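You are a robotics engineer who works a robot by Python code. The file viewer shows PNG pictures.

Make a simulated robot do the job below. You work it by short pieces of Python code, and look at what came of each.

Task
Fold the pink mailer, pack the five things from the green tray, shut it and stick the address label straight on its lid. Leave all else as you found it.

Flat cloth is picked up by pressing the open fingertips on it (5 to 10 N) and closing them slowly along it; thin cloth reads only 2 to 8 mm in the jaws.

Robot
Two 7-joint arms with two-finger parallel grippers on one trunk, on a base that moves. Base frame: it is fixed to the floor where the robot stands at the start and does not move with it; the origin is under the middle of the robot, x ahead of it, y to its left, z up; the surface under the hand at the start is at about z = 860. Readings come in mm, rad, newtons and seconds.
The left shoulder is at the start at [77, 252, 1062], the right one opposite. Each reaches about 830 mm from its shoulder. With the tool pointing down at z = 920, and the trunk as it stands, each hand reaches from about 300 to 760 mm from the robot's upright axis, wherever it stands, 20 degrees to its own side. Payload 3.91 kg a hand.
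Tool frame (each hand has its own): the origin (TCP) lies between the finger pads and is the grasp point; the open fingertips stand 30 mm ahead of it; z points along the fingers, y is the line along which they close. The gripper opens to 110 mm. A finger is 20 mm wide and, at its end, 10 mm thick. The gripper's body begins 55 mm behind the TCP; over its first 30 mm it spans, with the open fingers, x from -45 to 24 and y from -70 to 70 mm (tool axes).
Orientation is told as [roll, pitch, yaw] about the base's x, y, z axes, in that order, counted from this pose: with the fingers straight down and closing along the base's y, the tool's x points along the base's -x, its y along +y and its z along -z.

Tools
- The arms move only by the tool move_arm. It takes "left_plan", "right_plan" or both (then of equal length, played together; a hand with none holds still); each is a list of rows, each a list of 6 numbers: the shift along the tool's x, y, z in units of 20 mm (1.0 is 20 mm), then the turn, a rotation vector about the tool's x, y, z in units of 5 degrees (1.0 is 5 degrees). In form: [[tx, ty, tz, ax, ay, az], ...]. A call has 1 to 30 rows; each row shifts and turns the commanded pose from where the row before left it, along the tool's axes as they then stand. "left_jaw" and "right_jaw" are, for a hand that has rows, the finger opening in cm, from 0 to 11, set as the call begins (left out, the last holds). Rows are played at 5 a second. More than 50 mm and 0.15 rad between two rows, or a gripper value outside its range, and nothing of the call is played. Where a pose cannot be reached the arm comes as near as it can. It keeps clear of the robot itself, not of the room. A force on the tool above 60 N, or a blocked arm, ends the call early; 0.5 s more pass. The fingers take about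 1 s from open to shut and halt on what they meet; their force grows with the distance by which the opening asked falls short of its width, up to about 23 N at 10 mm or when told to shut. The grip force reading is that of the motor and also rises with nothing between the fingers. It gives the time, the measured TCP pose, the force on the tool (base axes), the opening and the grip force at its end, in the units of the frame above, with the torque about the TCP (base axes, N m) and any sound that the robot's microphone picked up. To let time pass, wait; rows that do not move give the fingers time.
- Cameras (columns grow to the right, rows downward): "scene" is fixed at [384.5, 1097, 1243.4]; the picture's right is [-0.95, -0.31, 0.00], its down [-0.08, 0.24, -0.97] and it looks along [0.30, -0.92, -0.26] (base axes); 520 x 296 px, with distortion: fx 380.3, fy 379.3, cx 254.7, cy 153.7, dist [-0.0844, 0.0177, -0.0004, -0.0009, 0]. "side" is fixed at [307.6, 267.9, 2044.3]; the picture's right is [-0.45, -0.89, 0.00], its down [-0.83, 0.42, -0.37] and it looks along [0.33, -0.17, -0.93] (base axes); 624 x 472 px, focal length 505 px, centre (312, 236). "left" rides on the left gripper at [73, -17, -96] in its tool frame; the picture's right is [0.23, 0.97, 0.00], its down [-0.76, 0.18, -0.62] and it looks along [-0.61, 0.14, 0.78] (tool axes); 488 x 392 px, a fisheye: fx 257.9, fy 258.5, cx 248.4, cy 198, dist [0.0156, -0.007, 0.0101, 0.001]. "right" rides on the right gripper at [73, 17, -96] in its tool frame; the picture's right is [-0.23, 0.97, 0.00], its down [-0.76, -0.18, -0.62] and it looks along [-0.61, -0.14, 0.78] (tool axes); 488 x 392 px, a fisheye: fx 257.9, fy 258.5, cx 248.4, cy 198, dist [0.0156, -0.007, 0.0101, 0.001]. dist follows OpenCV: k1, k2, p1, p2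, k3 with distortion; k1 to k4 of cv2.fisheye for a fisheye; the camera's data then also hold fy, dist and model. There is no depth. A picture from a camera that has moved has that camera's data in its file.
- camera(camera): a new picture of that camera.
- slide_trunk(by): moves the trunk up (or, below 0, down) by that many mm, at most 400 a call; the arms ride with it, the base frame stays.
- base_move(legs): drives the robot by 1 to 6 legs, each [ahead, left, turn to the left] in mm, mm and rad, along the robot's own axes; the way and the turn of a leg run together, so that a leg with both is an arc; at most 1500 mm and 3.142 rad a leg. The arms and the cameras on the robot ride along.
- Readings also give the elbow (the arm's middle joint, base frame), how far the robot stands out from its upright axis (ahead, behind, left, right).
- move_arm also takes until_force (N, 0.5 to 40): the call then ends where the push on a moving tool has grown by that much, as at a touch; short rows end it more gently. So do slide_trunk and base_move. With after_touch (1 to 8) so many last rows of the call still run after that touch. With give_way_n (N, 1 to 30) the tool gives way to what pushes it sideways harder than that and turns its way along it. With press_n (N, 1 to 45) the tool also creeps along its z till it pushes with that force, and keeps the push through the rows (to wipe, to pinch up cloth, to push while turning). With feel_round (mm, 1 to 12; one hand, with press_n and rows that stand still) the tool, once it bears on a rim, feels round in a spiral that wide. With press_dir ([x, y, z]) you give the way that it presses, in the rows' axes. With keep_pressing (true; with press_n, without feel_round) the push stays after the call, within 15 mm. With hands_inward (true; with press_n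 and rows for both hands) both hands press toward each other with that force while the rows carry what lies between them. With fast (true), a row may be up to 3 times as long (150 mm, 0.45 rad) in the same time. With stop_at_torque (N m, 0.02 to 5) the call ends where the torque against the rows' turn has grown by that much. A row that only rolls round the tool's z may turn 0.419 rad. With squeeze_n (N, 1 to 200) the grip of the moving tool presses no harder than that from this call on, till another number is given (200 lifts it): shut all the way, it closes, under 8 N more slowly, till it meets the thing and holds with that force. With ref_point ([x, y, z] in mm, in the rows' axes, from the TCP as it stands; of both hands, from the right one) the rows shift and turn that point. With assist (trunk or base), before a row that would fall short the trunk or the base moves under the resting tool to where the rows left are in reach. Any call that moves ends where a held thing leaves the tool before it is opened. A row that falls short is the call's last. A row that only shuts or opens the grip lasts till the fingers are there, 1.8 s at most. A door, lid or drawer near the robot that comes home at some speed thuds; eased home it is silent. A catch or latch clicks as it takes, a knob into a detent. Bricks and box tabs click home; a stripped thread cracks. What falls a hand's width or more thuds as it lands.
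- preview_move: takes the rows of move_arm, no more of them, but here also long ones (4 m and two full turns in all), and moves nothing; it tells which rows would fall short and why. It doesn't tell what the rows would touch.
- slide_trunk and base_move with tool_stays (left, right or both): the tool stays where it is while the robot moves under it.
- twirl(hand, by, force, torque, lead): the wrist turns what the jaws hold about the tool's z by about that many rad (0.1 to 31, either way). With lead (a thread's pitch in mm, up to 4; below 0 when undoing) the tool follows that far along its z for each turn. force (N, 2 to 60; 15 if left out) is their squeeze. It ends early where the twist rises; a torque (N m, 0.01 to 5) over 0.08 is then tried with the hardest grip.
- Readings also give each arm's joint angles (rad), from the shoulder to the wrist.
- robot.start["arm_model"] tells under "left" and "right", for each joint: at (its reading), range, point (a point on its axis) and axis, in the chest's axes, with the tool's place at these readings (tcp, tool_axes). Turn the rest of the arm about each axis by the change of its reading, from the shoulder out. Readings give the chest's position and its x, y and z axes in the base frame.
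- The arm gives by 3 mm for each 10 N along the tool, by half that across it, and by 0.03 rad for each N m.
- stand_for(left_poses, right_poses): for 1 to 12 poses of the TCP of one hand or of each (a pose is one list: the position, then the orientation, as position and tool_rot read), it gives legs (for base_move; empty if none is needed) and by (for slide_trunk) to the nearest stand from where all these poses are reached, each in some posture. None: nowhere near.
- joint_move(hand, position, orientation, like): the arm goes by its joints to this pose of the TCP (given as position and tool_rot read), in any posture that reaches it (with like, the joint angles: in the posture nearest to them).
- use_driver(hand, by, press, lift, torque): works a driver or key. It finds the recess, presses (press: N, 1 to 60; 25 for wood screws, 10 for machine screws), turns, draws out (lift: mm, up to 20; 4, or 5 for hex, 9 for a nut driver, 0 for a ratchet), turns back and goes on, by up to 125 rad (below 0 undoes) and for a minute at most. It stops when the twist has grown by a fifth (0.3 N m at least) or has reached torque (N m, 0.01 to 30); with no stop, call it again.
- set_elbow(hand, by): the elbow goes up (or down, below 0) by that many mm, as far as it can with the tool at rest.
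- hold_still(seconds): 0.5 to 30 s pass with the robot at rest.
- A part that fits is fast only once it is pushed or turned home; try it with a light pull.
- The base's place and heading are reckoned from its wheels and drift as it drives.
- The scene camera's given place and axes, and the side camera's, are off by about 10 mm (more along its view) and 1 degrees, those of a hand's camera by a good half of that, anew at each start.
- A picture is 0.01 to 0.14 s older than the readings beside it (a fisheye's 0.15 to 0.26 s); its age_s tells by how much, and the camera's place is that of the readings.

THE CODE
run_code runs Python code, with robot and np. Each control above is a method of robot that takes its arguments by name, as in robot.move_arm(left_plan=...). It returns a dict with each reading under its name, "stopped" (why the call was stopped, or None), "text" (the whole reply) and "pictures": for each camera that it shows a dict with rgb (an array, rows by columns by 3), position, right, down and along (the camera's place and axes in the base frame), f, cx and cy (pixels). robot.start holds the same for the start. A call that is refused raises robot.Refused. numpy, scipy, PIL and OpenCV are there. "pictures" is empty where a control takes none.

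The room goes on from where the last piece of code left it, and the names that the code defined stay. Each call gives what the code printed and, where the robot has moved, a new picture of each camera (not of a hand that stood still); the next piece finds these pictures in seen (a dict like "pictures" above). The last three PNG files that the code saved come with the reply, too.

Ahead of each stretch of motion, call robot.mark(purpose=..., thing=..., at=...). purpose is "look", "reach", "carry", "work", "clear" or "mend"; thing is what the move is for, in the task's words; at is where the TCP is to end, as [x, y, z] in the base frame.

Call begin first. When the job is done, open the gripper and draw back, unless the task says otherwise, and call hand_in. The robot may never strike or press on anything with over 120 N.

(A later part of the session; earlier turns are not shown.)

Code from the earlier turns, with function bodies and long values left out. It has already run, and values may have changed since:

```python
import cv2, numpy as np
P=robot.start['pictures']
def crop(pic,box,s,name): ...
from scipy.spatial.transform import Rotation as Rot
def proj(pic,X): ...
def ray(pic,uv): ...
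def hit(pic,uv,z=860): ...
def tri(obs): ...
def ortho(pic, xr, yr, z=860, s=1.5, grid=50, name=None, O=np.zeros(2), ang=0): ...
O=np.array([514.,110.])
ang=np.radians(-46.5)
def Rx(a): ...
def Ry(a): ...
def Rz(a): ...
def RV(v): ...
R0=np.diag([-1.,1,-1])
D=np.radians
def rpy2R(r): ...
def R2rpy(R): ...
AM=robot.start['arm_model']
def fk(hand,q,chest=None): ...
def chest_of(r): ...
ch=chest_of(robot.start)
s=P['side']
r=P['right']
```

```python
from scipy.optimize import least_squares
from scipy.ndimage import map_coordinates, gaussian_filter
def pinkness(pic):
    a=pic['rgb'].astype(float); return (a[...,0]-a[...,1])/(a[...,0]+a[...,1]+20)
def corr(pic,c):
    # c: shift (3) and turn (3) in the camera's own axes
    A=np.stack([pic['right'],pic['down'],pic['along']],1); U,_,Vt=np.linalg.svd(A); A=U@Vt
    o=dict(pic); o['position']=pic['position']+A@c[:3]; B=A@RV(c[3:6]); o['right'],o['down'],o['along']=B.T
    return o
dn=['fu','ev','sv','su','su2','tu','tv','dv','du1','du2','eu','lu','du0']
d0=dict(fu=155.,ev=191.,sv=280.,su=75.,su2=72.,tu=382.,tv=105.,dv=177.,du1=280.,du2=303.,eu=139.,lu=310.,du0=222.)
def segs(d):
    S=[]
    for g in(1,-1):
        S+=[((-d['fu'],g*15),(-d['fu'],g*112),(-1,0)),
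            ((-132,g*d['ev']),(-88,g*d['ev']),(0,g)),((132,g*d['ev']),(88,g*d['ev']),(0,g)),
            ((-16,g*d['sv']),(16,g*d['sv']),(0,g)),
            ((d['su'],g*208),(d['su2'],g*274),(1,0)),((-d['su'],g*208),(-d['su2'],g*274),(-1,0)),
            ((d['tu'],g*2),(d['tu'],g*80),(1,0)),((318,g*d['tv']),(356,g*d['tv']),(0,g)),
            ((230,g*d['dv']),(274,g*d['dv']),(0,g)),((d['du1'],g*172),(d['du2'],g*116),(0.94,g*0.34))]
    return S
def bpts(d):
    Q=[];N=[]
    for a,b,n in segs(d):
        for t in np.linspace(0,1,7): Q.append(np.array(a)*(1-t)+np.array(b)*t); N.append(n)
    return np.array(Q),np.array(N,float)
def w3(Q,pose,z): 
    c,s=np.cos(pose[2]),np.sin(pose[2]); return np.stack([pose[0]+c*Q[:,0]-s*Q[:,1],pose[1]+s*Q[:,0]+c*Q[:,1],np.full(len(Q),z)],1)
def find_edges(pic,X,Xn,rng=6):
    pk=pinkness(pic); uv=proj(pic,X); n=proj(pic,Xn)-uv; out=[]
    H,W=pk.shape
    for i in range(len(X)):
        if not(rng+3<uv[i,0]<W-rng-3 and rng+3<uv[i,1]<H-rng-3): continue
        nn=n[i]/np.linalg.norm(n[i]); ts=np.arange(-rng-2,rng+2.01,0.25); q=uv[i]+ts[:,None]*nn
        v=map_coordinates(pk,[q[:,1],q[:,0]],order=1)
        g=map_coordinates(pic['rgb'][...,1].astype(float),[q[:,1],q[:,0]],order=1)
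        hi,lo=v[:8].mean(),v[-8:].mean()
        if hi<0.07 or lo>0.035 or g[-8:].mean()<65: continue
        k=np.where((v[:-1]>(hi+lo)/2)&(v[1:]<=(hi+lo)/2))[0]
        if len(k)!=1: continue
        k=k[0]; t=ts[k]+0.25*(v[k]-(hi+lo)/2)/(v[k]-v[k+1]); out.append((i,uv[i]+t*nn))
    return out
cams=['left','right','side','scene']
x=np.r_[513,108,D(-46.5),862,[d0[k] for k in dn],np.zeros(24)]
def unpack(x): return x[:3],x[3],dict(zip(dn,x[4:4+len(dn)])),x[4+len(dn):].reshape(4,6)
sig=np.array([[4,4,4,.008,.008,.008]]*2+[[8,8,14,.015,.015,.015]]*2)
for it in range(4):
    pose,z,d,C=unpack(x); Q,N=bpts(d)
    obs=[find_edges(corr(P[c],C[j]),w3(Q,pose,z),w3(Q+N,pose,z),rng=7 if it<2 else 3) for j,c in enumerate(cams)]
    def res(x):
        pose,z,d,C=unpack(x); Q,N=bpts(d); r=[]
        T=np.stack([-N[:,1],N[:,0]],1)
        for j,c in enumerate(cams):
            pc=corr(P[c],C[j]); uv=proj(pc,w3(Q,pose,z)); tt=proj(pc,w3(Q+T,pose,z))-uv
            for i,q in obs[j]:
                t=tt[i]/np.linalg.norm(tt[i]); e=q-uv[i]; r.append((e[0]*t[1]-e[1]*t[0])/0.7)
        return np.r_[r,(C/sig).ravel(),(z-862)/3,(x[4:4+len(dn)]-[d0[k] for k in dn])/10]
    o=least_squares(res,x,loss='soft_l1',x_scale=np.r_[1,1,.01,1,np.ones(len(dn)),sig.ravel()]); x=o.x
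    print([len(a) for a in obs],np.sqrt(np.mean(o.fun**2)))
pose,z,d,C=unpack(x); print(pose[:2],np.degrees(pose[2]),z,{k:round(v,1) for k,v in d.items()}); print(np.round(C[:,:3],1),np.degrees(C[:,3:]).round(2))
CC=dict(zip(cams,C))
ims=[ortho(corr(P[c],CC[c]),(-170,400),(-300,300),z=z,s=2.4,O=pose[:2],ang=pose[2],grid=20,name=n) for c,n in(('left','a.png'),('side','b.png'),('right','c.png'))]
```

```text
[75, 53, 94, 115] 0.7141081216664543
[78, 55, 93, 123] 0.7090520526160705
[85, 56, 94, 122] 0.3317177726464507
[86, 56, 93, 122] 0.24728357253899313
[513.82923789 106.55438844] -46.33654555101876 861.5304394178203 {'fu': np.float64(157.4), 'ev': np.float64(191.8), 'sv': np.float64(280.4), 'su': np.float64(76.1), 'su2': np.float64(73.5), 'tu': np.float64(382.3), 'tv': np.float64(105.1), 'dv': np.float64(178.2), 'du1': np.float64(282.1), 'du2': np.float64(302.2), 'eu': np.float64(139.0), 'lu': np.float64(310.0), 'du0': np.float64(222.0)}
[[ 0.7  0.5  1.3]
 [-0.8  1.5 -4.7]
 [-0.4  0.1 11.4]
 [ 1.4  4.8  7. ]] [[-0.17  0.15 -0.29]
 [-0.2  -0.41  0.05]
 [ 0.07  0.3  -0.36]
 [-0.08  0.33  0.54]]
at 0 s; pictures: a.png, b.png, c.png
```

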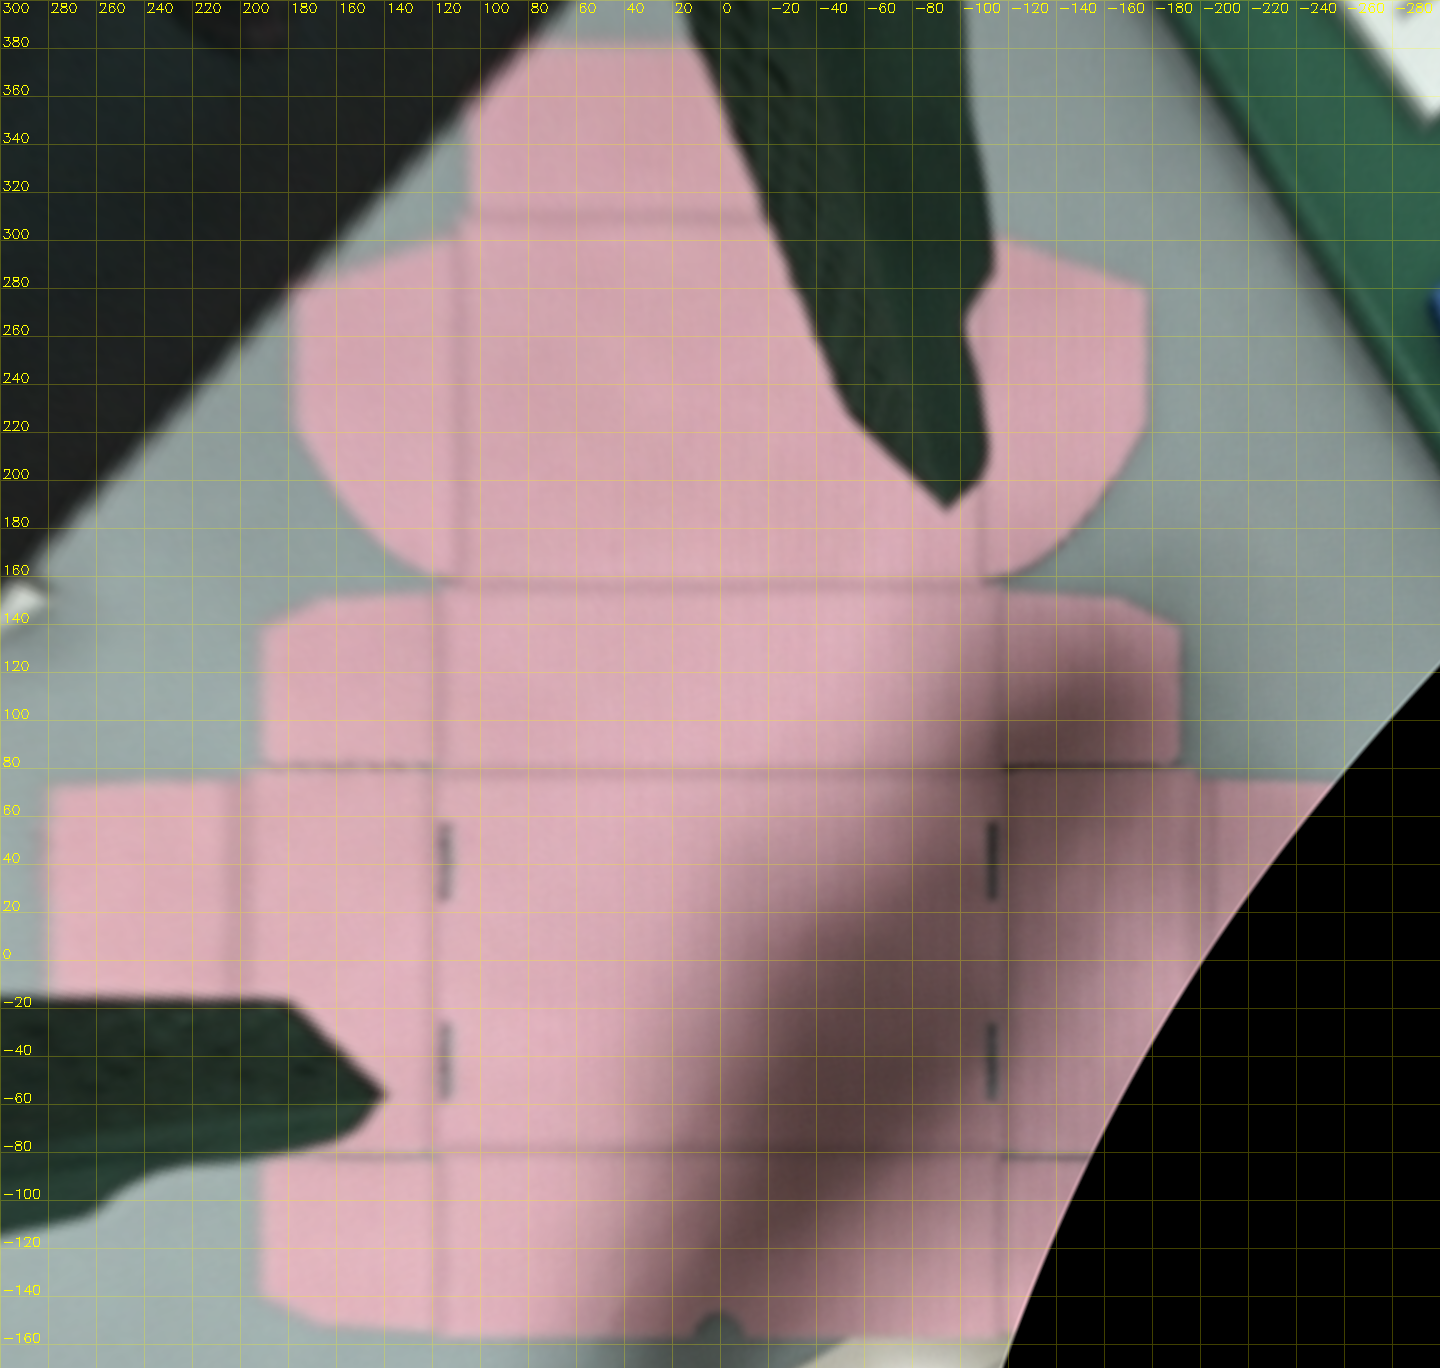

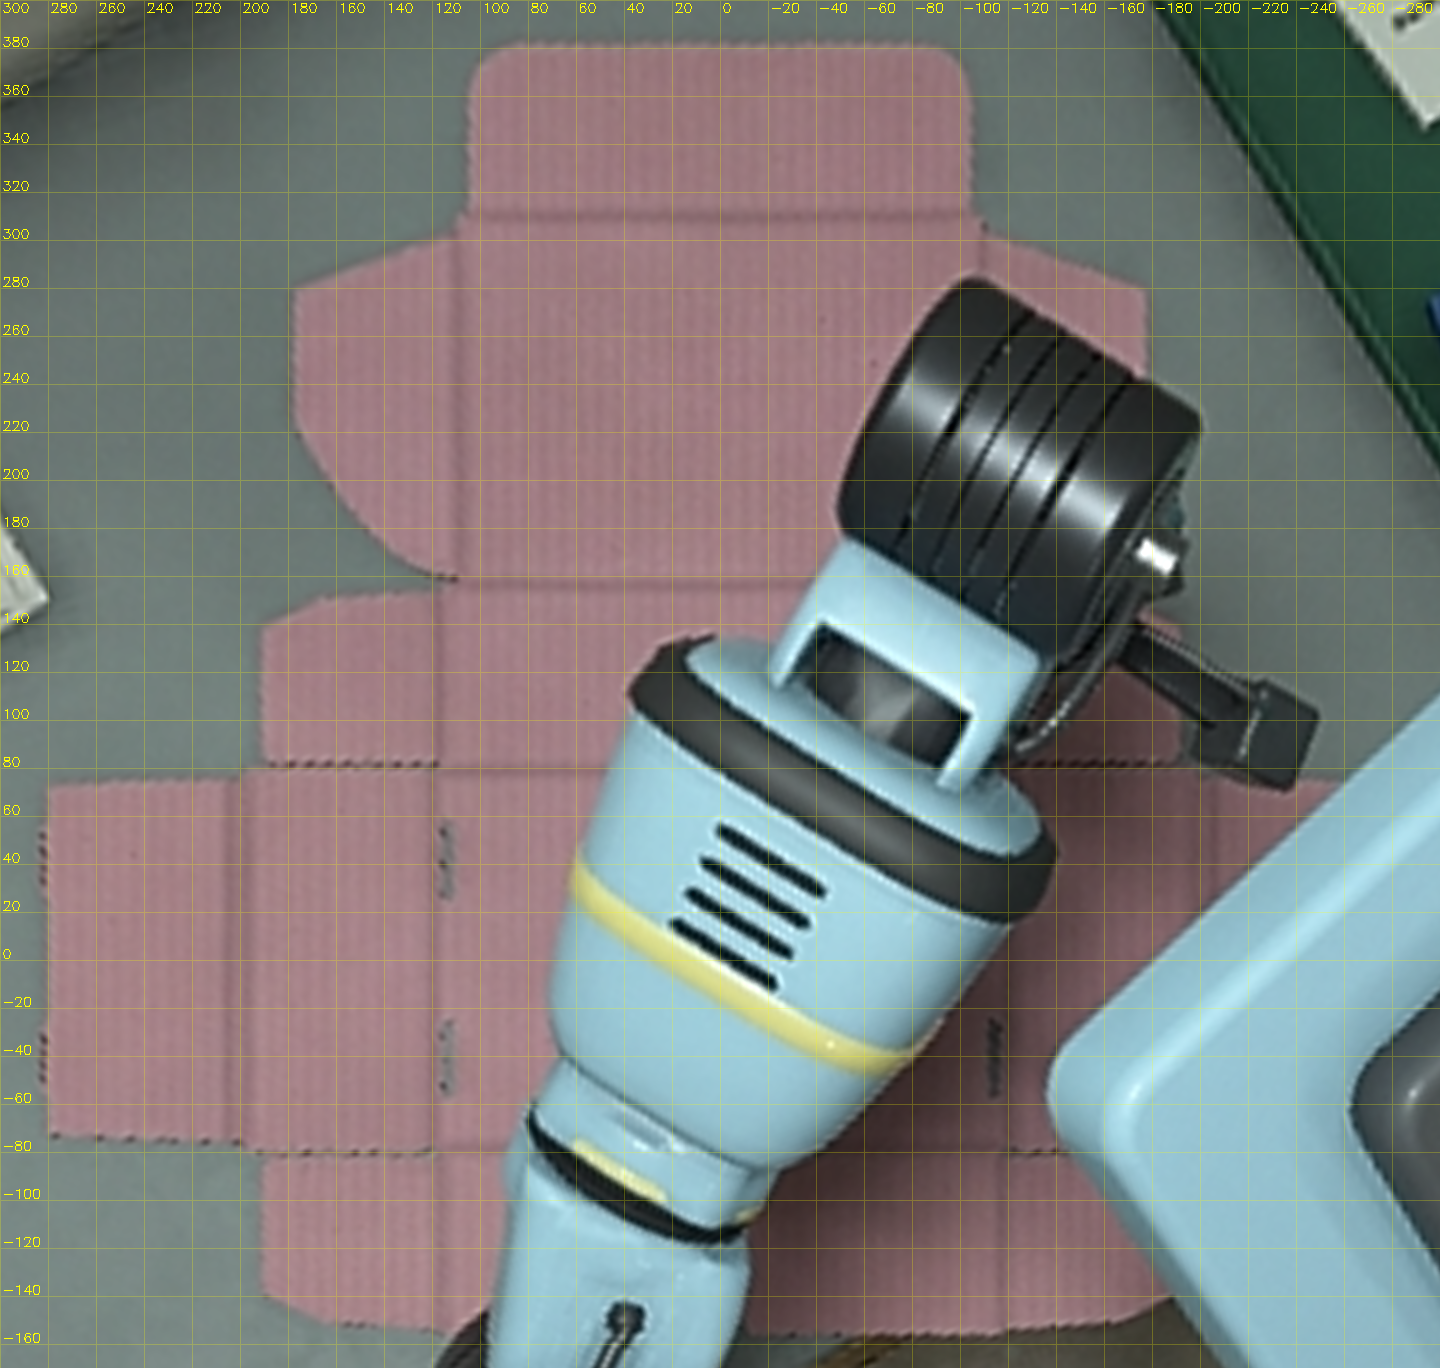

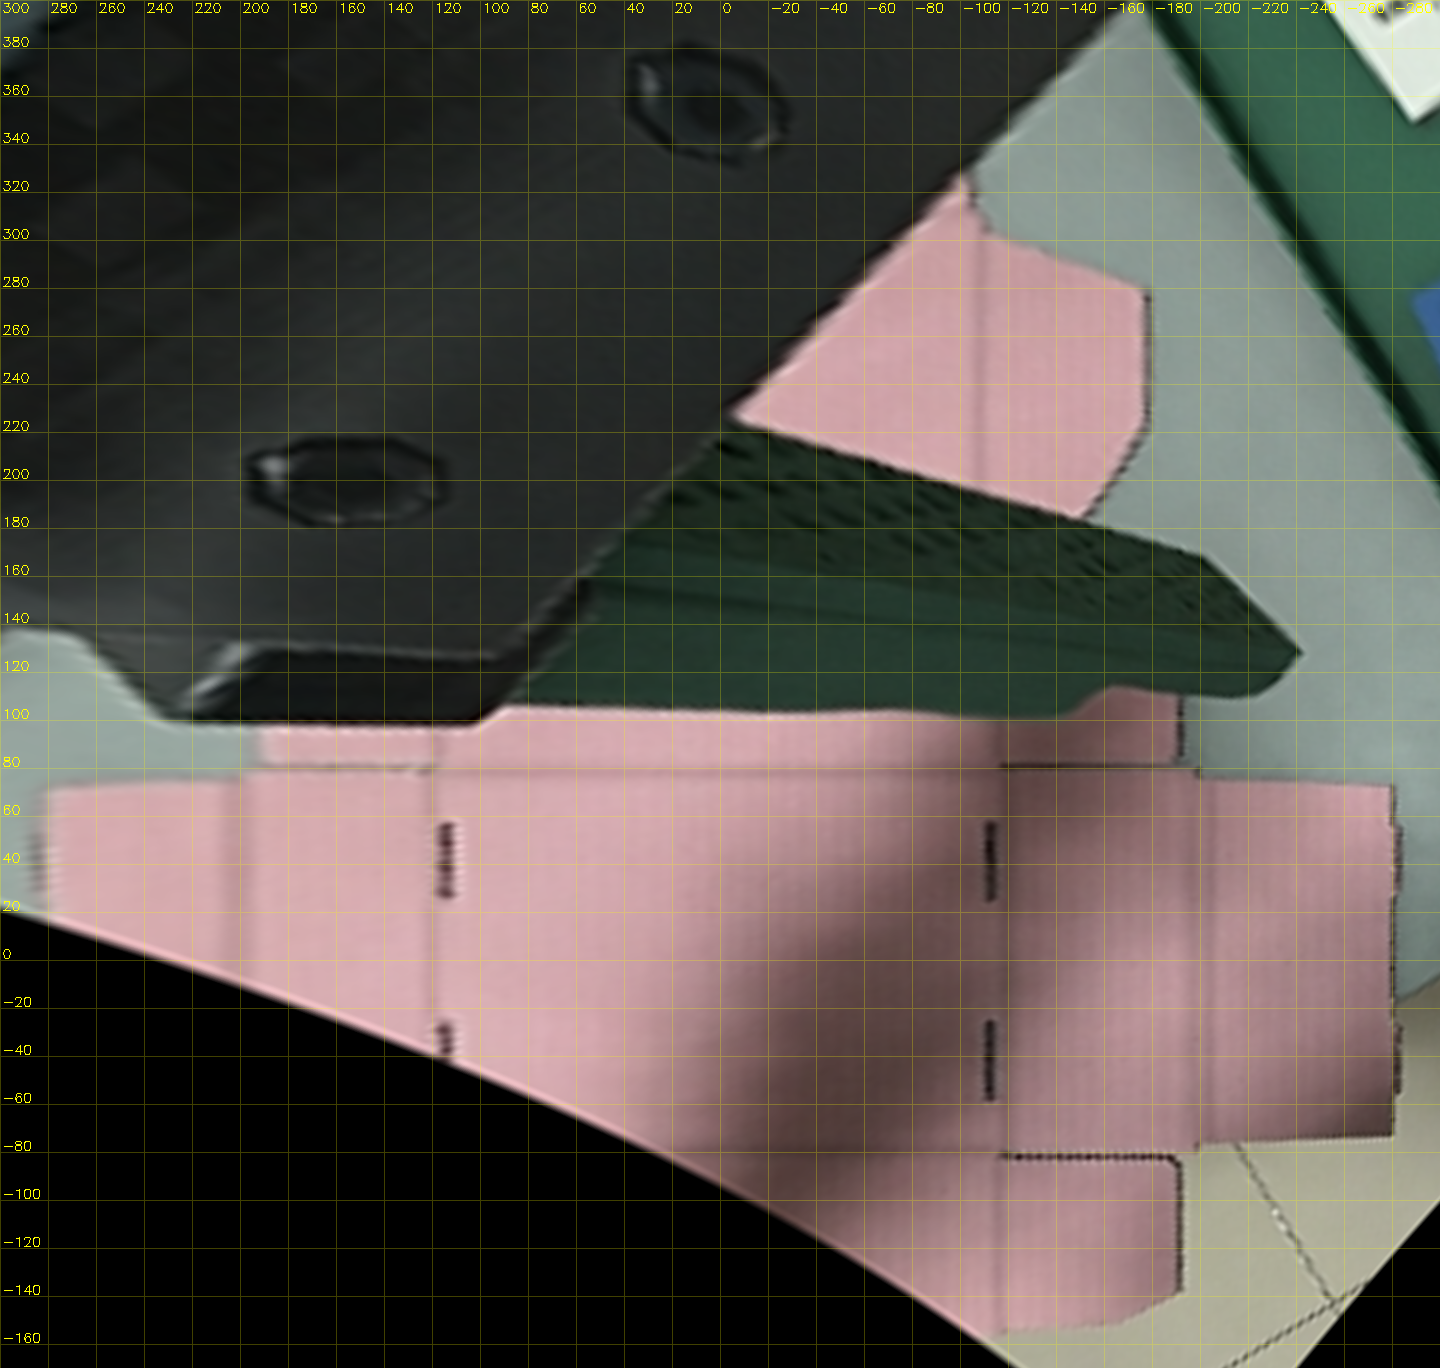

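```python
def cp(name,pic=None): return corr(pic if pic is not None else P[name],CC[name])
# table front edge from the corrected hand pictures
def edge_pts(pic,a,b,n,m=25,rng=4,z=860):
    out=[]; g=pic['rgb'].astype(float); im=g[...,0]-g[...,2]; im=im/(g.sum(-1)+30)
    for t in np.linspace(0,1,m):
        X=np.r_[np.array(a)*(1-t)+np.array(b)*t,z]; uv=proj(pic,X); nn=proj(pic,X+np.r_[n,0])-uv; nn/=np.linalg.norm(nn)
        ts=np.arange(-rng,rng+.01,.25); q=uv+ts[:,None]*nn; v=map_coordinates(im,[q[:,1],q[:,0]],order=1)
        mid=(v[:4].mean()+v[-4:].mean())/2; k=np.where(np.diff(np.sign(v-mid))!=0)[0]
        if len(k)==1: out.append(hit(pic,uv+ts[k[0]]*nn,z)[:2])
    return np.array(out)
E1=edge_pts(cp('left'),(372,195),(470,575),(1,0)); E2=edge_pts(cp('right'),(212,-420),(295,-90),(1,0))
for E in(E1,E2,np.r_[E1,E2]):
    k=np.polyfit(E[:,1],E[:,0],1); a=-np.arctan(k[0]); print(len(E),np.degrees(a),k[1]*np.cos(a),np.std(E[:,0]-np.polyval(k,E[:,1])))
TA=a; NE=k[1]*np.cos(a)
nv=np.array([np.cos(TA),np.sin(TA),0]); tv=np.array([-np.sin(TA),np.cos(TA),0]); zv=np.array([0,0,1.])
print('blank n,t',pose[:2]@nv[:2],pose[:2]@tv[:2])
def frame(z,x):
    z=np.array(z,float); z/=np.linalg.norm(z); x=np.array(x,float); x-=z*(x@z); x/=np.linalg.norm(x); return np.stack([x,np.cross(z,x),z],1)
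def ik(hand,p,R,chest,q0,it=120):
    q=np.array(q0,float); rg=np.array(AM[hand]['range']); mid=rg.mean(1); hw=(rg[:,1]-rg[:,0])/2
    for _ in range(it):
        T,Rt,pts,ax=fk(hand,q,chest)
        e=np.r_[(p-T)/200,Rot.from_matrix(R@Rt.T).as_rotvec()]
        J=np.vstack([np.cross(ax,T-pts).T/200,ax.T]); Ji=J.T@np.linalg.inv(J@J.T+1e-3*np.eye(6))
        g=-((q-mid)/hw)**5*0.3
        dq=Ji@e+(np.eye(7)-Ji@J)@g; dq*=min(1,0.25/max(np.abs(dq).max(),1e-9)); q=np.clip(q+dq,rg[:,0],rg[:,1])
    T,Rt,pts,ax=fk(hand,q,chest)
    return q,np.linalg.norm(p-T),np.degrees(Rot.from_matrix(R@Rt.T).magnitude()),np.min(hw-np.abs(q-mid)),pts[3]
def dirv(az,el): return np.array([np.cos(D(el))*np.cos(D(az)),np.cos(D(el))*np.sin(D(az)),np.sin(D(el))])
Ld=frame([0,0,-1],[-1,0,0])
keys=[('left','press',(62,30,0),Rz(D(-32))@Ld),('left','lever',(-62,30,-10),Ld),('left','hold lean',(5,60,0),Ry(D(-30))@Ld),('left','hold out',(5,60,0),Rx(D(-20))@Ld),
('right','flap0',(230,-135,80),frame(dirv(55,0),dirv(-35,0))),('right','flap0b',(230,-135,80),frame(dirv(55,0),dirv(145,0))),
('right','flap90',(79,-135,160),frame(dirv(90,0),[0,0,1])),('right','flap90b',(79,-135,160),frame(dirv(90,0),[0,0,-1])),
('right','front0',(-135,-70,-25),frame(dirv(30,-35),[0,0,1])),('right','front1',(-40,-70,35),frame(dirv(10,-55),[-1,0,0])),
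('right','side0',(-55,-260,-25),frame(dirv(0,-40),[0,0,1])),('right','side1',(0,-80,130),Ld),('right','ear',(95,-175,30),frame(dirv(80,-40),[0,0,1]))]
for dz,pit,cx in((0,32,60),(100,22,40),(170,10,20)):
  for A in(450,520):
    chs=(np.array([cx,0,1072+dz]),Ry(D(pit))); print('dz',dz,'ahead',A)
    for h,nm,tip,R in keys:
        p=np.array(tip,float)+[A,0,860]-30*R[:,2]
        q,e,er,mg,el=ik(h,p,R,chs,robot.start[h+'_joint angles'])
        print('   %-10s e%5.1f r%4.1f m%.2f'%(nm,e,er,mg),q.round(1),el.round(0))
```

```text
25 -14.318255754045618 312.11289594151197 1.2537750614381424
25 -14.366554725980047 306.33523982863466 0.5067010619691588
50 -14.782368713472403 307.95344312883714 1.335590085486561
blank n,t 469.6353281651544 234.1302670490577
dz 0 ahead 450
   press      e  0.0 r 0.0 m0.49 [ 2.2  0.3 -1.7  1.6 -1.5  1.5 -2.4] [ 403.  318. 1093.]
   lever      e  0.0 r 0.0 m0.46 [ 2.3  0.3 -1.7  2.1 -1.5  1.5 -1.4] [ 398.  337. 1098.]
   hold lean  e  0.0 r 0.0 m0.26 [ 2.3  0.4 -1.8  2.3 -2.   1.5 -1.3] [ 390.  360. 1110.]
   hold out   e  0.0 r 0.0 m0.51 [ 2.   0.6 -1.5  2.  -1.5  1.3 -1.8] [ 360.  428. 1042.]
   flap0      e  0.0 r 0.0 m0.17 [-0.8  2.4  0.8  1.6  1.3  0.6 -1.2] [ 334. -462. 1099.]
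   flap0b     e313.5 r35.1 m0.00 [-1.2  2.1  2.1  1.9  2.7 -0.1  0. ] [ 274. -522. 1049.]
   flap90     e  7.9 r12.9 m0.00 [-1.2  2.1  1.7  1.7  2.9 -0.9  1.6] [ 272. -523. 1038.]
   flap90b    e  8.6 r12.8 m0.00 [-1.2  2.1  1.7  1.7  2.9 -0.9 -1.6] [ 272. -522. 1039.]
   front0     e172.6 r34.7 m0.00 [-1.2  2.5  1.1  2.5  2.9  1.8  1.6] [ 357. -427. 1009.]
   front1     e 34.1 r 6.5 m0.00 [-0.6  2.6  1.3  2.5  1.1 -1.4  2.1] [ 353. -409. 1164.]
   side0      e117.2 r18.7 m0.00 [ 0.3 -0.3  0.1  2.5 -0.  -1.7  2.8] [  28. -150.  747.]
   side1      e 40.7 r 6.9 m0.00 [-0.5  2.6  1.4  1.8  2.1 -1.5  1.3] [ 332. -409. 1211.]
   ear        e  0.0 r 0.0 m0.40 [-0.8  2.1  1.1  1.8  2.4 -0.7  2.1] [ 273. -520. 1100.]
dz 0 ahead 520
   press      e  0.0 r 0.0 m0.37 [ 2.2  0.2 -1.6  1.3 -1.5  1.5 -2.6] [ 409.  285. 1086.]
   lever      e  0.0 r 0.0 m0.52 [ 2.2  0.3 -1.7  1.8 -1.5  1.5 -1.7] [ 400.  332. 1094.]
   hold lean  e  0.0 r 0.0 m0.48 [ 2.3  0.4 -1.7  2.  -2.   1.4 -1.5] [ 390.  364. 1096.]
   hold out   e  0.0 r 0.0 m0.68 [ 2.1  0.6 -1.5  1.7 -1.5  1.3 -2. ] [ 374.  404. 1043.]
   flap0      e  0.0 r 0.0 m0.02 [-0.9  2.5  1.   1.2  1.   0.7 -0.8] [ 366. -420. 1073.]
   flap0b     e211.3 r19.1 m0.00 [-1.2  2.4  2.   1.4  2.8 -0.4 -0. ] [ 338. -459. 1036.]
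   flap90     e 28.1 r 9.1 m0.00 [-1.2  2.3  1.8  1.4  2.9 -1.1  1.6] [ 319. -481. 1034.]
   flap90b    e 32.8 r 9.0 m0.00 [-1.2  2.3  1.8  1.4  2.9 -1.1 -1.5] [ 319. -481. 1035.]
   front0     e103.7 r25.8 m0.00 [-1.   2.5  1.   2.5  2.9  1.5  1.7] [ 353. -439. 1038.]
   front1     e 24.3 r 3.9 m0.00 [-0.7  2.6  1.3  2.3  1.1 -1.3  1.9] [ 356. -409. 1157.]
   side0      e 25.3 r 4.1 m0.00 [ 0.6 -0.3  0.2  2.5 -0.1 -1.7  2.8] [ 121. -150.  746.]
   side1      e 75.3 r10.7 m0.00 [-0.5  2.6  1.4  1.6  2.  -1.5  1.1] [ 341. -409. 1192.]
   ear        e  0.0 r 0.0 m0.26 [-0.9  2.3  1.3  1.5  2.5 -0.9  2. ] [ 317. -484. 1082.]
dz 100 ahead 450
   press      e  0.0 r 0.0 m0.55 [ 1.9  0.3 -1.7  1.5 -1.6  1.4 -2.5] [ 387.  306. 1140.]
   lever      e  0.0 r 0.0 m0.56 [ 1.9  0.3 -1.8  2.  -1.7  1.4 -1.5] [ 382.  332. 1135.]
   hold lean  e  0.0 r 0.0 m0.38 [ 1.9  0.4 -1.9  2.1 -2.3  1.4 -1.2] [ 377.  352. 1146.]
   hold out   e  0.0 r 0.0 m0.63 [ 1.7  0.6 -1.6  1.9 -1.7  1.2 -1.9] [ 338.  420. 1093.]
   flap0      e 16.2 r 1.6 m0.00 [-1.1  2.6  0.7  1.3 -1.7 -0.9  1.9] [ 349. -417. 1155.]
   flap0b     e  7.1 r 0.6 m0.00 [-1.2  2.6  0.7  1.3  1.4  0.9  1.9] [ 349. -417. 1152.]
   flap90     e 96.4 r30.6 m0.00 [-1.2  2.2  1.5  1.6  2.9 -0.9  1.3] [ 271. -510. 1170.]
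   flap90b    e101.9 r30.7 m0.00 [-1.2  2.2  1.5  1.6  2.9 -0.9 -1.9] [ 270. -511. 1170.]
   front0     e156.2 r23.6 m0.00 [-1.2  2.6  0.7  2.5  2.8  1.7  1.9] [ 349. -416. 1152.]
   front1     e 54.9 r 9.3 m0.00 [-1.   2.6  1.1  2.4  0.7 -1.4  2.2] [ 351. -411. 1195.]
   side0      e  5.3 r 0.7 m0.00 [-0.  -0.3  0.2  2.5  0.1 -1.2  2.8] [ -39. -153.  861.]
   side1      e 48.6 r 8.1 m0.00 [-0.8  2.6  1.2  1.9  1.9 -1.3  1.3] [ 334. -410. 1270.]
   ear        e  0.0 r 0.0 m0.03 [-1.1  2.2  1.1  1.6  2.6 -0.6  1.8] [ 285. -497. 1165.]
dz 100 ahead 520
   press      e  0.0 r 0.0 m0.29 [ 1.9  0.1 -1.7  1.1 -1.6  1.4 -2.7] [ 391.  267. 1132.]
   lever      e  0.0 r 0.0 m0.64 [ 1.9  0.3 -1.8  1.7 -1.7  1.4 -1.7] [ 384.  323. 1134.]
   hold lean  e  0.0 r 0.0 m0.60 [ 1.9  0.4 -1.9  1.9 -2.3  1.3 -1.5] [ 376.  353. 1140.]
   hold out   e  0.0 r 0.0 m0.82 [ 1.7  0.5 -1.5  1.6 -1.6  1.2 -2.1] [ 355.  391. 1096.]
   flap0      e130.2 r11.0 m0.00 [-1.2  2.6  0.7  0.9 -1.8 -0.9  2.2] [ 349. -417. 1151.]
   flap0b     e127.1 r10.6 m0.00 [-1.2  2.6  0.7  0.9  1.3  0.9  2.2] [ 349. -416. 1153.]
   flap90     e148.0 r27.9 m0.00 [-1.2  2.3  1.6  1.3  2.9 -1.1  1.3] [ 308. -474. 1175.]
   flap90b    e152.4 r28.0 m0.00 [-1.2  2.3  1.6  1.3  2.9 -1.1 -1.8] [ 308. -474. 1175.]
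   front0     e 73.7 r11.1 m0.00 [-1.2  2.6  0.7  2.4  2.9  1.4  2. ] [ 349. -416. 1153.]
   front1     e 51.1 r 7.4 m0.00 [-1.   2.6  1.1  2.2  0.8 -1.2  2. ] [ 350. -411. 1204.]
   side0      e  0.0 r 0.0 m0.08 [ 0.2 -0.3  0.2  2.3  0.  -1.3  2.8] [  38. -154.  846.]
   side1      e 83.8 r11.6 m0.00 [-0.8  2.6  1.2  1.6  1.9 -1.4  1.2] [ 339. -410. 1254.]
   ear        e 40.8 r 3.9 m0.00 [-1.2  2.4  1.2  1.3  2.6 -0.8  1.7] [ 322. -457. 1163.]
dz 170 ahead 450
   press      e  0.0 r 0.0 m0.45 [ 1.6  0.2 -1.8  1.3 -1.7  1.3 -2.5] [ 365.  286. 1169.]
   lever      e  0.0 r 0.0 m0.69 [ 1.5  0.3 -1.8  1.8 -1.9  1.3 -1.6] [ 355.  325. 1155.]
   hold lean  e  0.0 r 0.0 m0.39 [ 1.6  0.4 -2.   2.  -2.5  1.3 -1.3] [ 352.  346. 1165.]
   hold out   e  0.0 r 0.0 m0.80 [ 1.4  0.6 -1.6  1.7 -1.8  1.1 -2. ] [ 317.  404. 1129.]
   flap0      e220.6 r19.3 m0.00 [-1.2  2.6  0.5  1.2 -1.6 -1.1  1.9] [ 325. -421. 1283.]
   flap0b     e221.9 r19.3 m0.00 [-1.2  2.6  0.6  1.2  1.5  1.   1.9] [ 325. -420. 1283.]
   flap90     e202.5 r47.7 m0.00 [-1.2  2.2  1.3  1.5  2.9 -0.9  1. ] [ 253. -505. 1285.]
   flap90b    e208.5 r47.9 m0.00 [-1.2  2.2  1.4  1.5  2.9 -0.9 -2.1] [ 251. -507. 1285.]
   front0     e285.3 r40.9 m0.00 [-1.2  2.6  0.6  2.5  2.7  1.8  2. ] [ 325. -419. 1284.]
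   front1     e121.2 r16.1 m0.00 [-1.2  2.6  0.9  2.3  0.5 -1.3  2.3] [ 327. -414. 1290.]
   side0      e  0.0 r 0.0 m0.08 [-0.2 -0.3  0.2  2.3  0.1 -1.   2.7] [ -60. -152.  936.]
   side1      e 71.7 r11.7 m0.00 [-1.1  2.6  1.1  1.8  1.8 -1.1  1.3] [ 321. -411. 1322.]
   ear        e159.5 r15.8 m0.00 [-1.2  2.3  1.   1.5  2.8 -0.6  1.5] [ 280. -481. 1281.]
dz 170 ahead 520
   press      e  0.1 r 0.0 m0.15 [ 1.5  0.  -1.7  0.9 -1.6  1.3 -2.8] [ 364.  233. 1160.]
   lever      e  0.0 r 0.0 m0.66 [ 1.5  0.3 -1.8  1.5 -1.8  1.3 -1.8] [ 359.  309. 1158.]
   hold lean  e  0.0 r 0.0 m0.47 [ 1.5  0.4 -1.9  1.7 -2.4  1.2 -1.5] [ 354.  340. 1166.]
   hold out   e  0.0 r 0.0 m0.77 [ 1.4  0.4 -1.6  1.4 -1.6  1.1 -2.2] [ 334.  369. 1132.]
   flap0      e304.7 r25.6 m0.00 [-1.2  2.6  0.5  0.9 -1.6 -1.1  2.1] [ 325. -420. 1283.]
   flap0b     e305.1 r25.5 m0.00 [-1.2  2.6  0.6  0.9  1.5  1.1  2.1] [ 325. -419. 1284.]
   flap90     e261.6 r46.6 m0.00 [-1.2  2.3  1.5  1.3  2.9 -1.   1.1] [ 279. -479. 1295.]
   flap90b    e266.3 r46.7 m0.00 [-1.2  2.3  1.5  1.3  2.9 -1.  -2. ] [ 277. -480. 1295.]
   front0     e215.3 r25.3 m0.00 [-1.2  2.6  0.6  2.3  2.8  1.4  2.1] [ 326. -419. 1285.]
   front1     e117.3 r14.4 m0.00 [-1.2  2.6  0.9  2.1  0.6 -1.1  2.2] [ 327. -414. 1291.]
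   side0      e  0.0 r 0.0 m0.08 [-0.  -0.3  0.2  2.1  0.1 -1.   2.7] [  12. -153.  921.]
   side1      e110.7 r15.1 m0.00 [-1.1  2.6  1.1  1.6  1.9 -1.2  1.1] [ 325. -411. 1307.]
   ear        e212.5 r19.5 m0.00 [-1.2  2.4  1.1  1.2  2.8 -0.7  1.5] [ 305. -448. 1290.]
at 0 s; pictures: none, as the robot has not moved
```

```python
ql=np.array([1.9,0.3,-1.7,1.6,-1.6,1.4,-2.0])
T,Rt,_,_=fk('left',ql,ch); print(T,R2rpy(Rt))
for s6 in(1,-1):
    qr=ql*np.array([1,1,-1,1,-1,s6,-1]); T,Rt,_,_=fk('right',qr,ch); print(s6,T,R2rpy(Rt))
MIR=np.array([1,1,-1,1,-1,-1,-1])
for dz,pit,cx in((0,32,60),(100,22,40),(170,10,20)):
  for A in(450,520):
    chs=(np.array([cx,0,1072+dz]),Ry(D(pit))); print('dz',dz,'ahead',A)
    for h,nm,tip,R in keys[4:]:
        p=np.array(tip,float)+[A,0,860]-30*R[:,2]
        best=None
        for q7 in(-2,0,2):
            q0=ql*MIR; q0[6]=q7
            o=ik(h,p,R,chs,q0)
            if best is None or o[1]+o[2]-o[3]<best[1]+best[2]-best[3]: best=o
        q,e,er,mg,el=best
        print('   %-10s e%5.1f r%4.1f m%.2f'%(nm,e,er,mg),q.round(1),el.round(0))
```

```text
[454.2560134   30.14904675 731.59713541] [-0.06536799  0.19050869 -0.16478748]
1 [ 256.97321056 -685.65774769  778.44377955] [-0.18926237  0.12855019 -0.76929083]
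-1 [ 318.97706682 -728.28010342 1145.36524726] [-2.85888831  0.08656111  0.08019509]
dz 0 ahead 450
   flap0      e  0.0 r 0.0 m0.54 [ 1.1  0.4 -0.2  1.6  1.6 -0.9 -2.5] [ 275. -363.  816.]
   flap0b     e  0.0 r 0.0 m0.74 [ 1.1  0.3 -0.2  1.6  1.5 -0.9  0.7] [ 275. -358.  814.]
   flap90     e  0.0 r 0.0 m0.72 [ 1.2  0.6 -0.3  1.7  2.1 -1.3  2.2] [ 276. -427.  858.]
   flap90b    e  0.0 r 0.0 m0.62 [ 1.2  0.5 -0.1  1.7  2.  -1.4 -0.9] [ 281. -398.  841.]
   front0     e139.9 r22.4 m0.00 [ 1.1  0.8 -1.4  2.5 -0.2 -1.7 -2.1] [ 210. -459.  835.]
   front1     e 44.7 r15.0 m0.00 [ 0.8 -0.4 -0.5  2.5 -0.7 -2.  -0. ] [ 172. -108.  775.]
   side0      e117.2 r18.7 m0.00 [ 0.3 -0.3  0.1  2.5 -0.  -1.7  2.8] [  28. -150.  747.]
   side1      e292.2 r58.3 m0.00 [ 1.7 -0.4  0.2  1.8 -2.1 -2.  -1.2] [ 373. -127.  972.]
   ear        e  0.0 r 0.0 m0.63 [ 1.6  1.  -1.   1.8  1.9 -1.1  2.4] [ 266. -514.  975.]
dz 0 ahead 520
   flap0      e  0.0 r 0.0 m0.33 [ 1.3  0.2 -0.2  1.2  1.6 -1.  -2.7] [ 328. -324.  853.]
   flap0b     e  0.0 r 0.0 m0.64 [ 1.3  0.2 -0.2  1.2  1.6 -0.9  0.5] [ 328. -326.  853.]
   flap90     e  0.0 r 0.0 m0.60 [ 1.4  0.5 -0.3  1.4  2.1 -1.4  2.1] [ 324. -390.  884.]
   flap90b    e  0.0 r 0.0 m0.55 [ 1.4  0.4 -0.2  1.4  2.  -1.5 -1. ] [ 326. -376.  877.]
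   front0     e 73.4 r11.0 m0.00 [ 0.2 -0.3 -0.4  2.5 -0.1 -1.5  2.7] [ -10. -144.  757.]
   front1     e  0.0 r 0.0 m0.23 [ 2.2  0.5 -1.6  2.3  1.  -1.6  1.8] [ 376. -400. 1077.]
   side0      e 25.3 r 4.1 m0.00 [ 0.6 -0.3  0.2  2.5 -0.1 -1.7  2.8] [ 121. -150.  746.]
   side1      e308.2 r47.5 m0.00 [ 1.8 -0.4  0.4  1.8 -1.8 -2.  -0.9] [ 380. -133.  987.]
   ear        e  0.0 r 0.0 m0.75 [ 1.7  0.8 -0.9  1.5  1.9 -1.2  2.2] [ 313. -468.  964.]
dz 100 ahead 450
   flap0      e  0.0 r 0.0 m0.15 [ 0.9  0.2 -0.1  1.3  1.6 -1.  -2.9] [ 248. -312.  896.]
   flap0b     e  0.0 r 0.0 m0.62 [ 0.9  0.2 -0.1  1.3  1.6 -0.9  0.3] [ 248. -321.  898.]
   flap90     e  0.0 r 0.0 m0.62 [ 0.9  0.5 -0.2  1.5  2.1 -1.4  2. ] [ 239. -398.  924.]
   flap90b    e  0.0 r 0.0 m0.58 [ 0.9  0.4 -0.2  1.5  2.  -1.4 -1.1] [ 239. -386.  918.]
   front0     e 15.9 r 2.2 m0.00 [ 0.8  0.8 -1.5  2.5 -0.4 -1.3 -2. ] [ 154. -467.  927.]
   front1     e  0.1 r 0.0 m0.05 [ 0.5 -0.1 -0.6  2.4 -0.3 -2.   0.5] [ 121. -205.  840.]
   side0      e  5.1 r 0.7 m0.00 [ 0.6  1.1 -1.   2.5 -0.1 -1.3 -1.8] [ 110. -544. 1011.]
   side1      e249.8 r48.5 m0.00 [ 1.2 -0.4  0.1  1.9 -1.5 -2.  -0.8] [ 301. -124.  973.]
   ear        e  0.0 r 0.0 m0.81 [ 1.1  0.8 -0.8  1.6  1.7 -1.2  2.2] [ 241. -479. 1001.]
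dz 100 ahead 520
   flap0      e  0.0 r 0.0 m0.16 [ 1.8 -0.2  2.   0.8 -0.2 -1.5  2.6] [ 378. -197. 1085.]
   flap0b     e  0.0 r 0.0 m0.52 [ 1.2  0.1 -0.   0.8  1.6 -1.   0.1] [ 316. -291.  956.]
   flap90     e  0.0 r 0.0 m0.52 [ 1.2  0.4 -0.3  1.2  2.  -1.5  1.9] [ 296. -367.  960.]
   flap90b    e  0.0 r 0.0 m0.50 [ 1.1  0.4 -0.2  1.2  2.  -1.5 -1.3] [ 297. -361.  957.]
   front0     e  0.0 r 0.0 m0.09 [ 1.   0.8 -1.5  2.4 -0.2 -1.2 -1.9] [ 213. -468.  962.]
   front1     e  0.0 r 0.0 m0.33 [ 1.6  0.5 -1.5  2.2  0.7 -1.5  1.6] [ 341. -400. 1066.]
   side0      e  0.0 r 0.0 m0.16 [ 1.   1.1 -1.2  2.3  0.  -1.2 -1.8] [ 163. -535. 1021.]
   side1      e212.0 r32.9 m0.00 [ 1.3 -0.4  0.2  1.7 -1.1 -2.  -0.5] [ 321. -128.  999.]
   ear        e  0.0 r 0.0 m0.75 [ 1.3  0.6 -0.8  1.3  1.7 -1.3  2.1] [ 292. -432. 1006.]
dz 170 ahead 450
   flap0      e  0.0 r 0.0 m0.11 [ 1.4 -0.3  2.1  0.9 -0.1 -1.6  2.5] [ 346. -181. 1124.]
   flap0b     e  0.0 r 0.0 m0.52 [ 0.8  0.1 -0.   0.9  1.7 -1.  -0. ] [ 249. -291.  981.]
   flap90     e  0.0 r 0.0 m0.55 [ 0.7  0.4 -0.2  1.3  2.  -1.5  1.8] [ 223. -376.  988.]
   flap90b    e  0.0 r 0.0 m0.53 [ 0.7  0.4 -0.2  1.3  2.  -1.5 -1.4] [ 223. -370.  985.]
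   front0     e  0.0 r 0.0 m0.21 [ 0.5  0.8 -1.5  2.3 -0.5 -1.1 -1.9] [ 119. -464.  993.]
   front1     e  0.0 r 0.0 m0.28 [ 0.3  0.2 -0.7  2.2 -0.1 -1.7  0.8] [ 117. -296.  917.]
   side0      e130.8 r15.2 m0.00 [ 1.7 -0.4  2.6  2.3  0.1 -1.5  0.6] [ 352. -137. 1214.]
   side1      e452.3 r57.7 m0.00 [ 3.  -0.4  2.6  2.3  2.9 -1.   0.3] [ 170. -137. 1524.]
   ear        e  0.0 r 0.0 m0.82 [ 0.8  0.7 -0.7  1.4  1.6 -1.2  2. ] [ 223. -439. 1032.]
dz 170 ahead 520
   flap0      e 16.3 r 0.5 m0.27 [ 1.3 -0.   1.4  0.3  0.4 -1.3  2.7] [ 336. -265. 1085.]
   flap0b     e 16.7 r 0.3 m0.25 [ 1.2 -0.   0.9  0.3  0.9 -1.2 -0.4] [ 333. -270. 1080.]
   flap90     e  0.0 r 0.0 m0.43 [ 1.   0.3 -0.3  0.8  2.  -1.6  1.6] [ 291. -341. 1037.]
   flap90b    e  0.0 r 0.0 m0.42 [ 1.   0.3 -0.2  0.8  1.9 -1.6 -1.5] [ 291. -339. 1037.]
   front0     e  0.0 r 0.0 m0.33 [ 0.7  0.8 -1.5  2.2 -0.3 -1.  -1.9] [ 176. -459. 1015.]
   front1     e  0.0 r 0.0 m0.44 [ 0.8  0.4 -1.1  2.   0.3 -1.6  1.2] [ 244. -370. 1002.]
   side0      e115.4 r12.2 m0.00 [ 1.8 -0.4  2.6  2.2  0.1 -1.2  0.7] [ 353. -137. 1236.]
   side1      e477.8 r57.7 m0.00 [ 3.  -0.4  2.6  2.1  2.9 -1.   0.4] [ 170. -137. 1524.]
   ear        e  0.0 r 0.0 m0.73 [ 1.   0.5 -0.7  1.   1.6 -1.3  1.8] [ 281. -387. 1051.]
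at 0 s; pictures: none, as the robot has not moved
```

```python
T,Rt,_,_=fk('right',ql,ch); print(T,R2rpy(Rt))
for dz,pit,cx in((0,32,60),(100,22,40),(170,10,20)):
  for A in(450,520):
    chs=(np.array([cx,0,1072+dz]),Ry(D(pit))); print('dz',dz,'ahead',A)
    for h,nm,tip,R in keys[4:]:
        p=np.array(tip,float)+[A,0,860]-30*R[:,2]
        best=None
        for q7 in(-2,0,2):
            q0=np.array([1.6,0.5,-1.4,1.6,-1.6,1.2,q7])
            o=ik(h,p,R,chs,q0)
            if best is None or o[1]+o[2]-o[3]<best[1]+best[2]-best[3]: best=o
        q,e,er,mg,el=best
        print('   %-10s e%5.1f r%4.1f m%.2f'%(nm,e,er,mg),q.round(1),el.round(0))
```

```text
[454.10985857 -29.94487153 731.42606766] [0.06559293 0.19067823 0.16478198]
dz 0 ahead 450
   flap0      e  0.0 r 0.0 m0.95 [ 1.4  0.8 -0.9  1.6 -0.9  0.4  0.4] [ 285. -463.  906.]
   flap0b     e  0.0 r 0.0 m0.77 [ 2.   0.9 -1.8  1.6  0.8  0.4  2.2] [ 314. -486. 1032.]
   flap90     e  0.0 r 0.0 m0.80 [ 1.5  0.9 -0.8  1.7 -0.5  1.  -1.2] [ 267. -502.  947.]
   flap90b    e  0.0 r 0.0 m0.80 [ 1.8  1.  -1.2  1.7 -0.2  0.9  1.7] [ 268. -519.  999.]
   front0     e131.1 r24.9 m0.00 [ 2.4  0.2 -2.4  2.5 -2.9  1.8  2.3] [ 401. -305. 1123.]
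   front1     e  0.0 r 0.0 m0.03 [ 2.4  0.5 -1.7  2.5 -2.1  1.6 -1.1] [ 378. -382. 1125.]
   side0      e126.0 r19.8 m0.00 [ 1.2  1.4 -1.2  2.5 -2.9  1.5  1.5] [ 143. -573.  996.]
   side1      e  0.0 r 0.0 m0.33 [ 2.5  0.5 -1.5  1.8 -1.2  1.7 -1.7] [ 369. -375. 1168.]
   ear        e  0.0 r 0.0 m0.73 [ 1.7  1.  -1.1  1.8 -1.2  1.1 -0.8] [ 266. -519.  992.]
dz 0 ahead 520
   flap0      e  0.0 r 0.0 m0.96 [ 1.5  0.6 -0.8  1.2 -0.8  0.6  0.3] [ 331. -410.  913.]
   flap0b     e  0.0 r 0.0 m0.55 [ 2.1  0.7 -1.9  1.2  0.7  0.5  2.5] [ 356. -434. 1039.]
   flap90     e  0.0 r 0.0 m0.87 [ 1.7  0.7 -0.9  1.4 -0.5  1.1 -1.3] [ 316. -462.  958.]
   flap90b    e  0.0 r 0.0 m0.93 [ 1.8  0.8 -1.2  1.4 -0.3  1.1  1.7] [ 316. -476.  997.]
   front0     e 77.8 r15.6 m0.00 [ 1.8  0.8 -1.8  2.5 -2.9  1.5  1.5] [ 326. -458.  977.]
   front1     e  0.0 r 0.0 m0.23 [ 2.3  0.5 -1.7  2.3 -2.1  1.5 -1.3] [ 374. -399. 1103.]
   side0      e 28.3 r 4.1 m0.00 [ 1.5  1.2 -1.2  2.5 -2.8  1.4  1.4] [ 197. -553.  979.]
   side1      e  0.0 r 0.0 m0.32 [ 2.5  0.4 -1.6  1.6 -1.3  1.7 -2. ] [ 378. -351. 1166.]
   ear        e  0.0 r 0.0 m0.88 [ 1.8  0.8 -1.2  1.5 -1.1  1.1 -0.9] [ 312. -480.  997.]
dz 100 ahead 450
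   flap0      e  0.0 r 0.0 m0.99 [ 1.1  0.6 -0.8  1.3 -0.7  0.5 -0. ] [ 264. -418.  960.]
   flap0b     e  0.0 r 0.0 m0.80 [ 1.6  0.7 -1.7  1.3  0.7  0.5  2.2] [ 310. -451. 1073.]
   flap90     e  0.0 r 0.0 m0.93 [ 1.2  0.8 -0.8  1.5 -0.6  1.1 -1.5] [ 246. -478. 1005.]
   flap90b    e  0.0 r 0.0 m0.98 [ 1.4  0.9 -1.2  1.5 -0.3  1.   1.5] [ 257. -496. 1052.]
   front0     e 25.8 r 8.4 m0.00 [-0.4 -0.3 -0.3  2.5 -2.9  1.  -0.7] [-147. -159.  918.]
   front1     e  0.0 r 0.0 m0.12 [ 2.   0.5 -1.9  2.4 -2.4  1.5 -1.1] [ 368. -378. 1156.]
   side0      e 41.8 r13.9 m0.00 [-0.1  0.   0.   2.5 -2.9  1.2 -0. ] [ -56. -255.  851.]
   side1      e  0.0 r 0.0 m0.50 [ 2.2  0.5 -1.7  1.9 -1.4  1.5 -1.8] [ 363. -376. 1226.]
   ear        e  0.0 r 0.0 m0.89 [ 1.4  0.9 -1.1  1.6 -1.2  1.  -1. ] [ 252. -500. 1052.]
dz 100 ahead 520
   flap0      e  0.0 r 0.0 m0.78 [ 1.3  0.4 -0.8  0.8 -0.6  0.7 -0.2] [ 323. -360.  991.]
   flap0b     e  0.0 r 0.0 m0.54 [ 1.7  0.5 -1.8  0.8  0.6  0.7  2.5] [ 351. -382. 1068.]
   flap90     e  0.0 r 0.0 m0.78 [ 1.4  0.7 -0.9  1.2 -0.5  1.2 -1.5] [ 301. -435. 1025.]
   flap90b    e  0.0 r 0.0 m0.83 [ 1.5  0.7 -1.2  1.2 -0.3  1.2  1.5] [ 306. -447. 1054.]
   front0     e 31.2 r10.5 m0.00 [-0.1 -0.1 -0.3  2.4 -2.9  1.1 -0.4] [ -56. -212.  853.]
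   front1     e  0.0 r 0.0 m0.33 [ 1.9  0.5 -1.8  2.2 -2.4  1.4 -1.3] [ 361. -393. 1143.]
   side0      e 42.3 r13.5 m0.00 [ 0.6  1.  -0.8  2.4 -2.9  1.3  1.2] [ 127. -518.  975.]
   side1      e  0.0 r 0.0 m0.49 [ 2.1  0.4 -1.7  1.6 -1.4  1.5 -2. ] [ 373. -351. 1220.]
   ear        e  0.0 r 0.0 m0.95 [ 1.5  0.7 -1.2  1.3 -1.1  1.1 -1.2] [ 300. -456. 1056.]
dz 170 ahead 450
   flap0      e  0.0 r 0.0 m0.84 [ 0.9  0.4 -0.8  0.9 -0.6  0.7 -0.3] [ 262. -374. 1020.]
   flap0b     e  0.0 r 0.0 m0.73 [ 1.3  0.6 -1.7  0.9  0.6  0.7  2.3] [ 303. -402. 1098.]
   flap90     e  0.0 r 0.0 m0.82 [ 0.9  0.7 -0.8  1.3 -0.6  1.2 -1.6] [ 236. -448. 1053.]
   flap90b    e  0.0 r 0.0 m0.89 [ 1.1  0.8 -1.2  1.3 -0.3  1.1  1.4] [ 249. -465. 1090.]
   front0     e  0.1 r 0.0 m0.00 [-0.5 -0.2 -0.2  2.3 -2.9  0.8 -0.8] [-149. -170.  976.]
   front1     e  0.0 r 0.0 m0.23 [ 1.5  0.5 -2.   2.2 -2.6  1.4 -1.1] [ 339. -382. 1167.]
   side0      e 27.8 r10.2 m0.00 [-0.3 -0.2  0.1  2.3 -2.9  1.  -0.3] [ -71. -192.  929.]
   side1      e  0.0 r 0.0 m0.59 [ 1.8  0.4 -1.7  1.8 -1.5  1.4 -1.8] [ 352. -369. 1257.]
   ear        e  0.0 r 0.0 m1.08 [ 1.1  0.8 -1.1  1.4 -1.2  0.9 -1.2] [ 243. -473. 1092.]
dz 170 ahead 520
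   flap0      e 16.0 r 0.4 m0.13 [ 1.2  0.1 -0.6  0.2 -0.6  1.  -0.5] [ 337. -279. 1089.]
   flap0b     e 15.2 r 0.6 m0.08 [ 1.3  0.1 -1.2  0.1 -0.   1.1  2.6] [ 338. -273. 1090.]
   flap90     e  0.0 r 0.0 m0.65 [ 1.1  0.5 -1.   0.8 -0.5  1.4 -1.7] [ 299. -394. 1083.]
   flap90b    e  0.0 r 0.0 m0.68 [ 1.2  0.5 -1.2  0.8 -0.3  1.3  1.3] [ 305. -401. 1100.]
   front0     e  8.9 r 3.5 m0.00 [-0.3 -0.2 -0.2  2.2 -2.9  0.9 -0.6] [ -76. -195.  930.]
   front1     e  0.0 r 0.0 m0.30 [ 1.5  0.5 -1.9  2.  -2.6  1.3 -1.3] [ 337. -387. 1165.]
   side0      e 41.2 r14.5 m0.00 [-0.   0.   0.   2.1 -2.9  1.   0. ] [  -5. -264.  908.]
   side1      e  0.0 r 0.0 m0.57 [ 1.8  0.4 -1.7  1.5 -1.5  1.4 -2. ] [ 361. -342. 1251.]
   ear        e  0.0 r 0.0 m0.95 [ 1.2  0.6 -1.2  1.  -1.1  1.1 -1.4] [ 294. -417. 1098.]
at 0 s; pictures: none, as the robot has not moved
```

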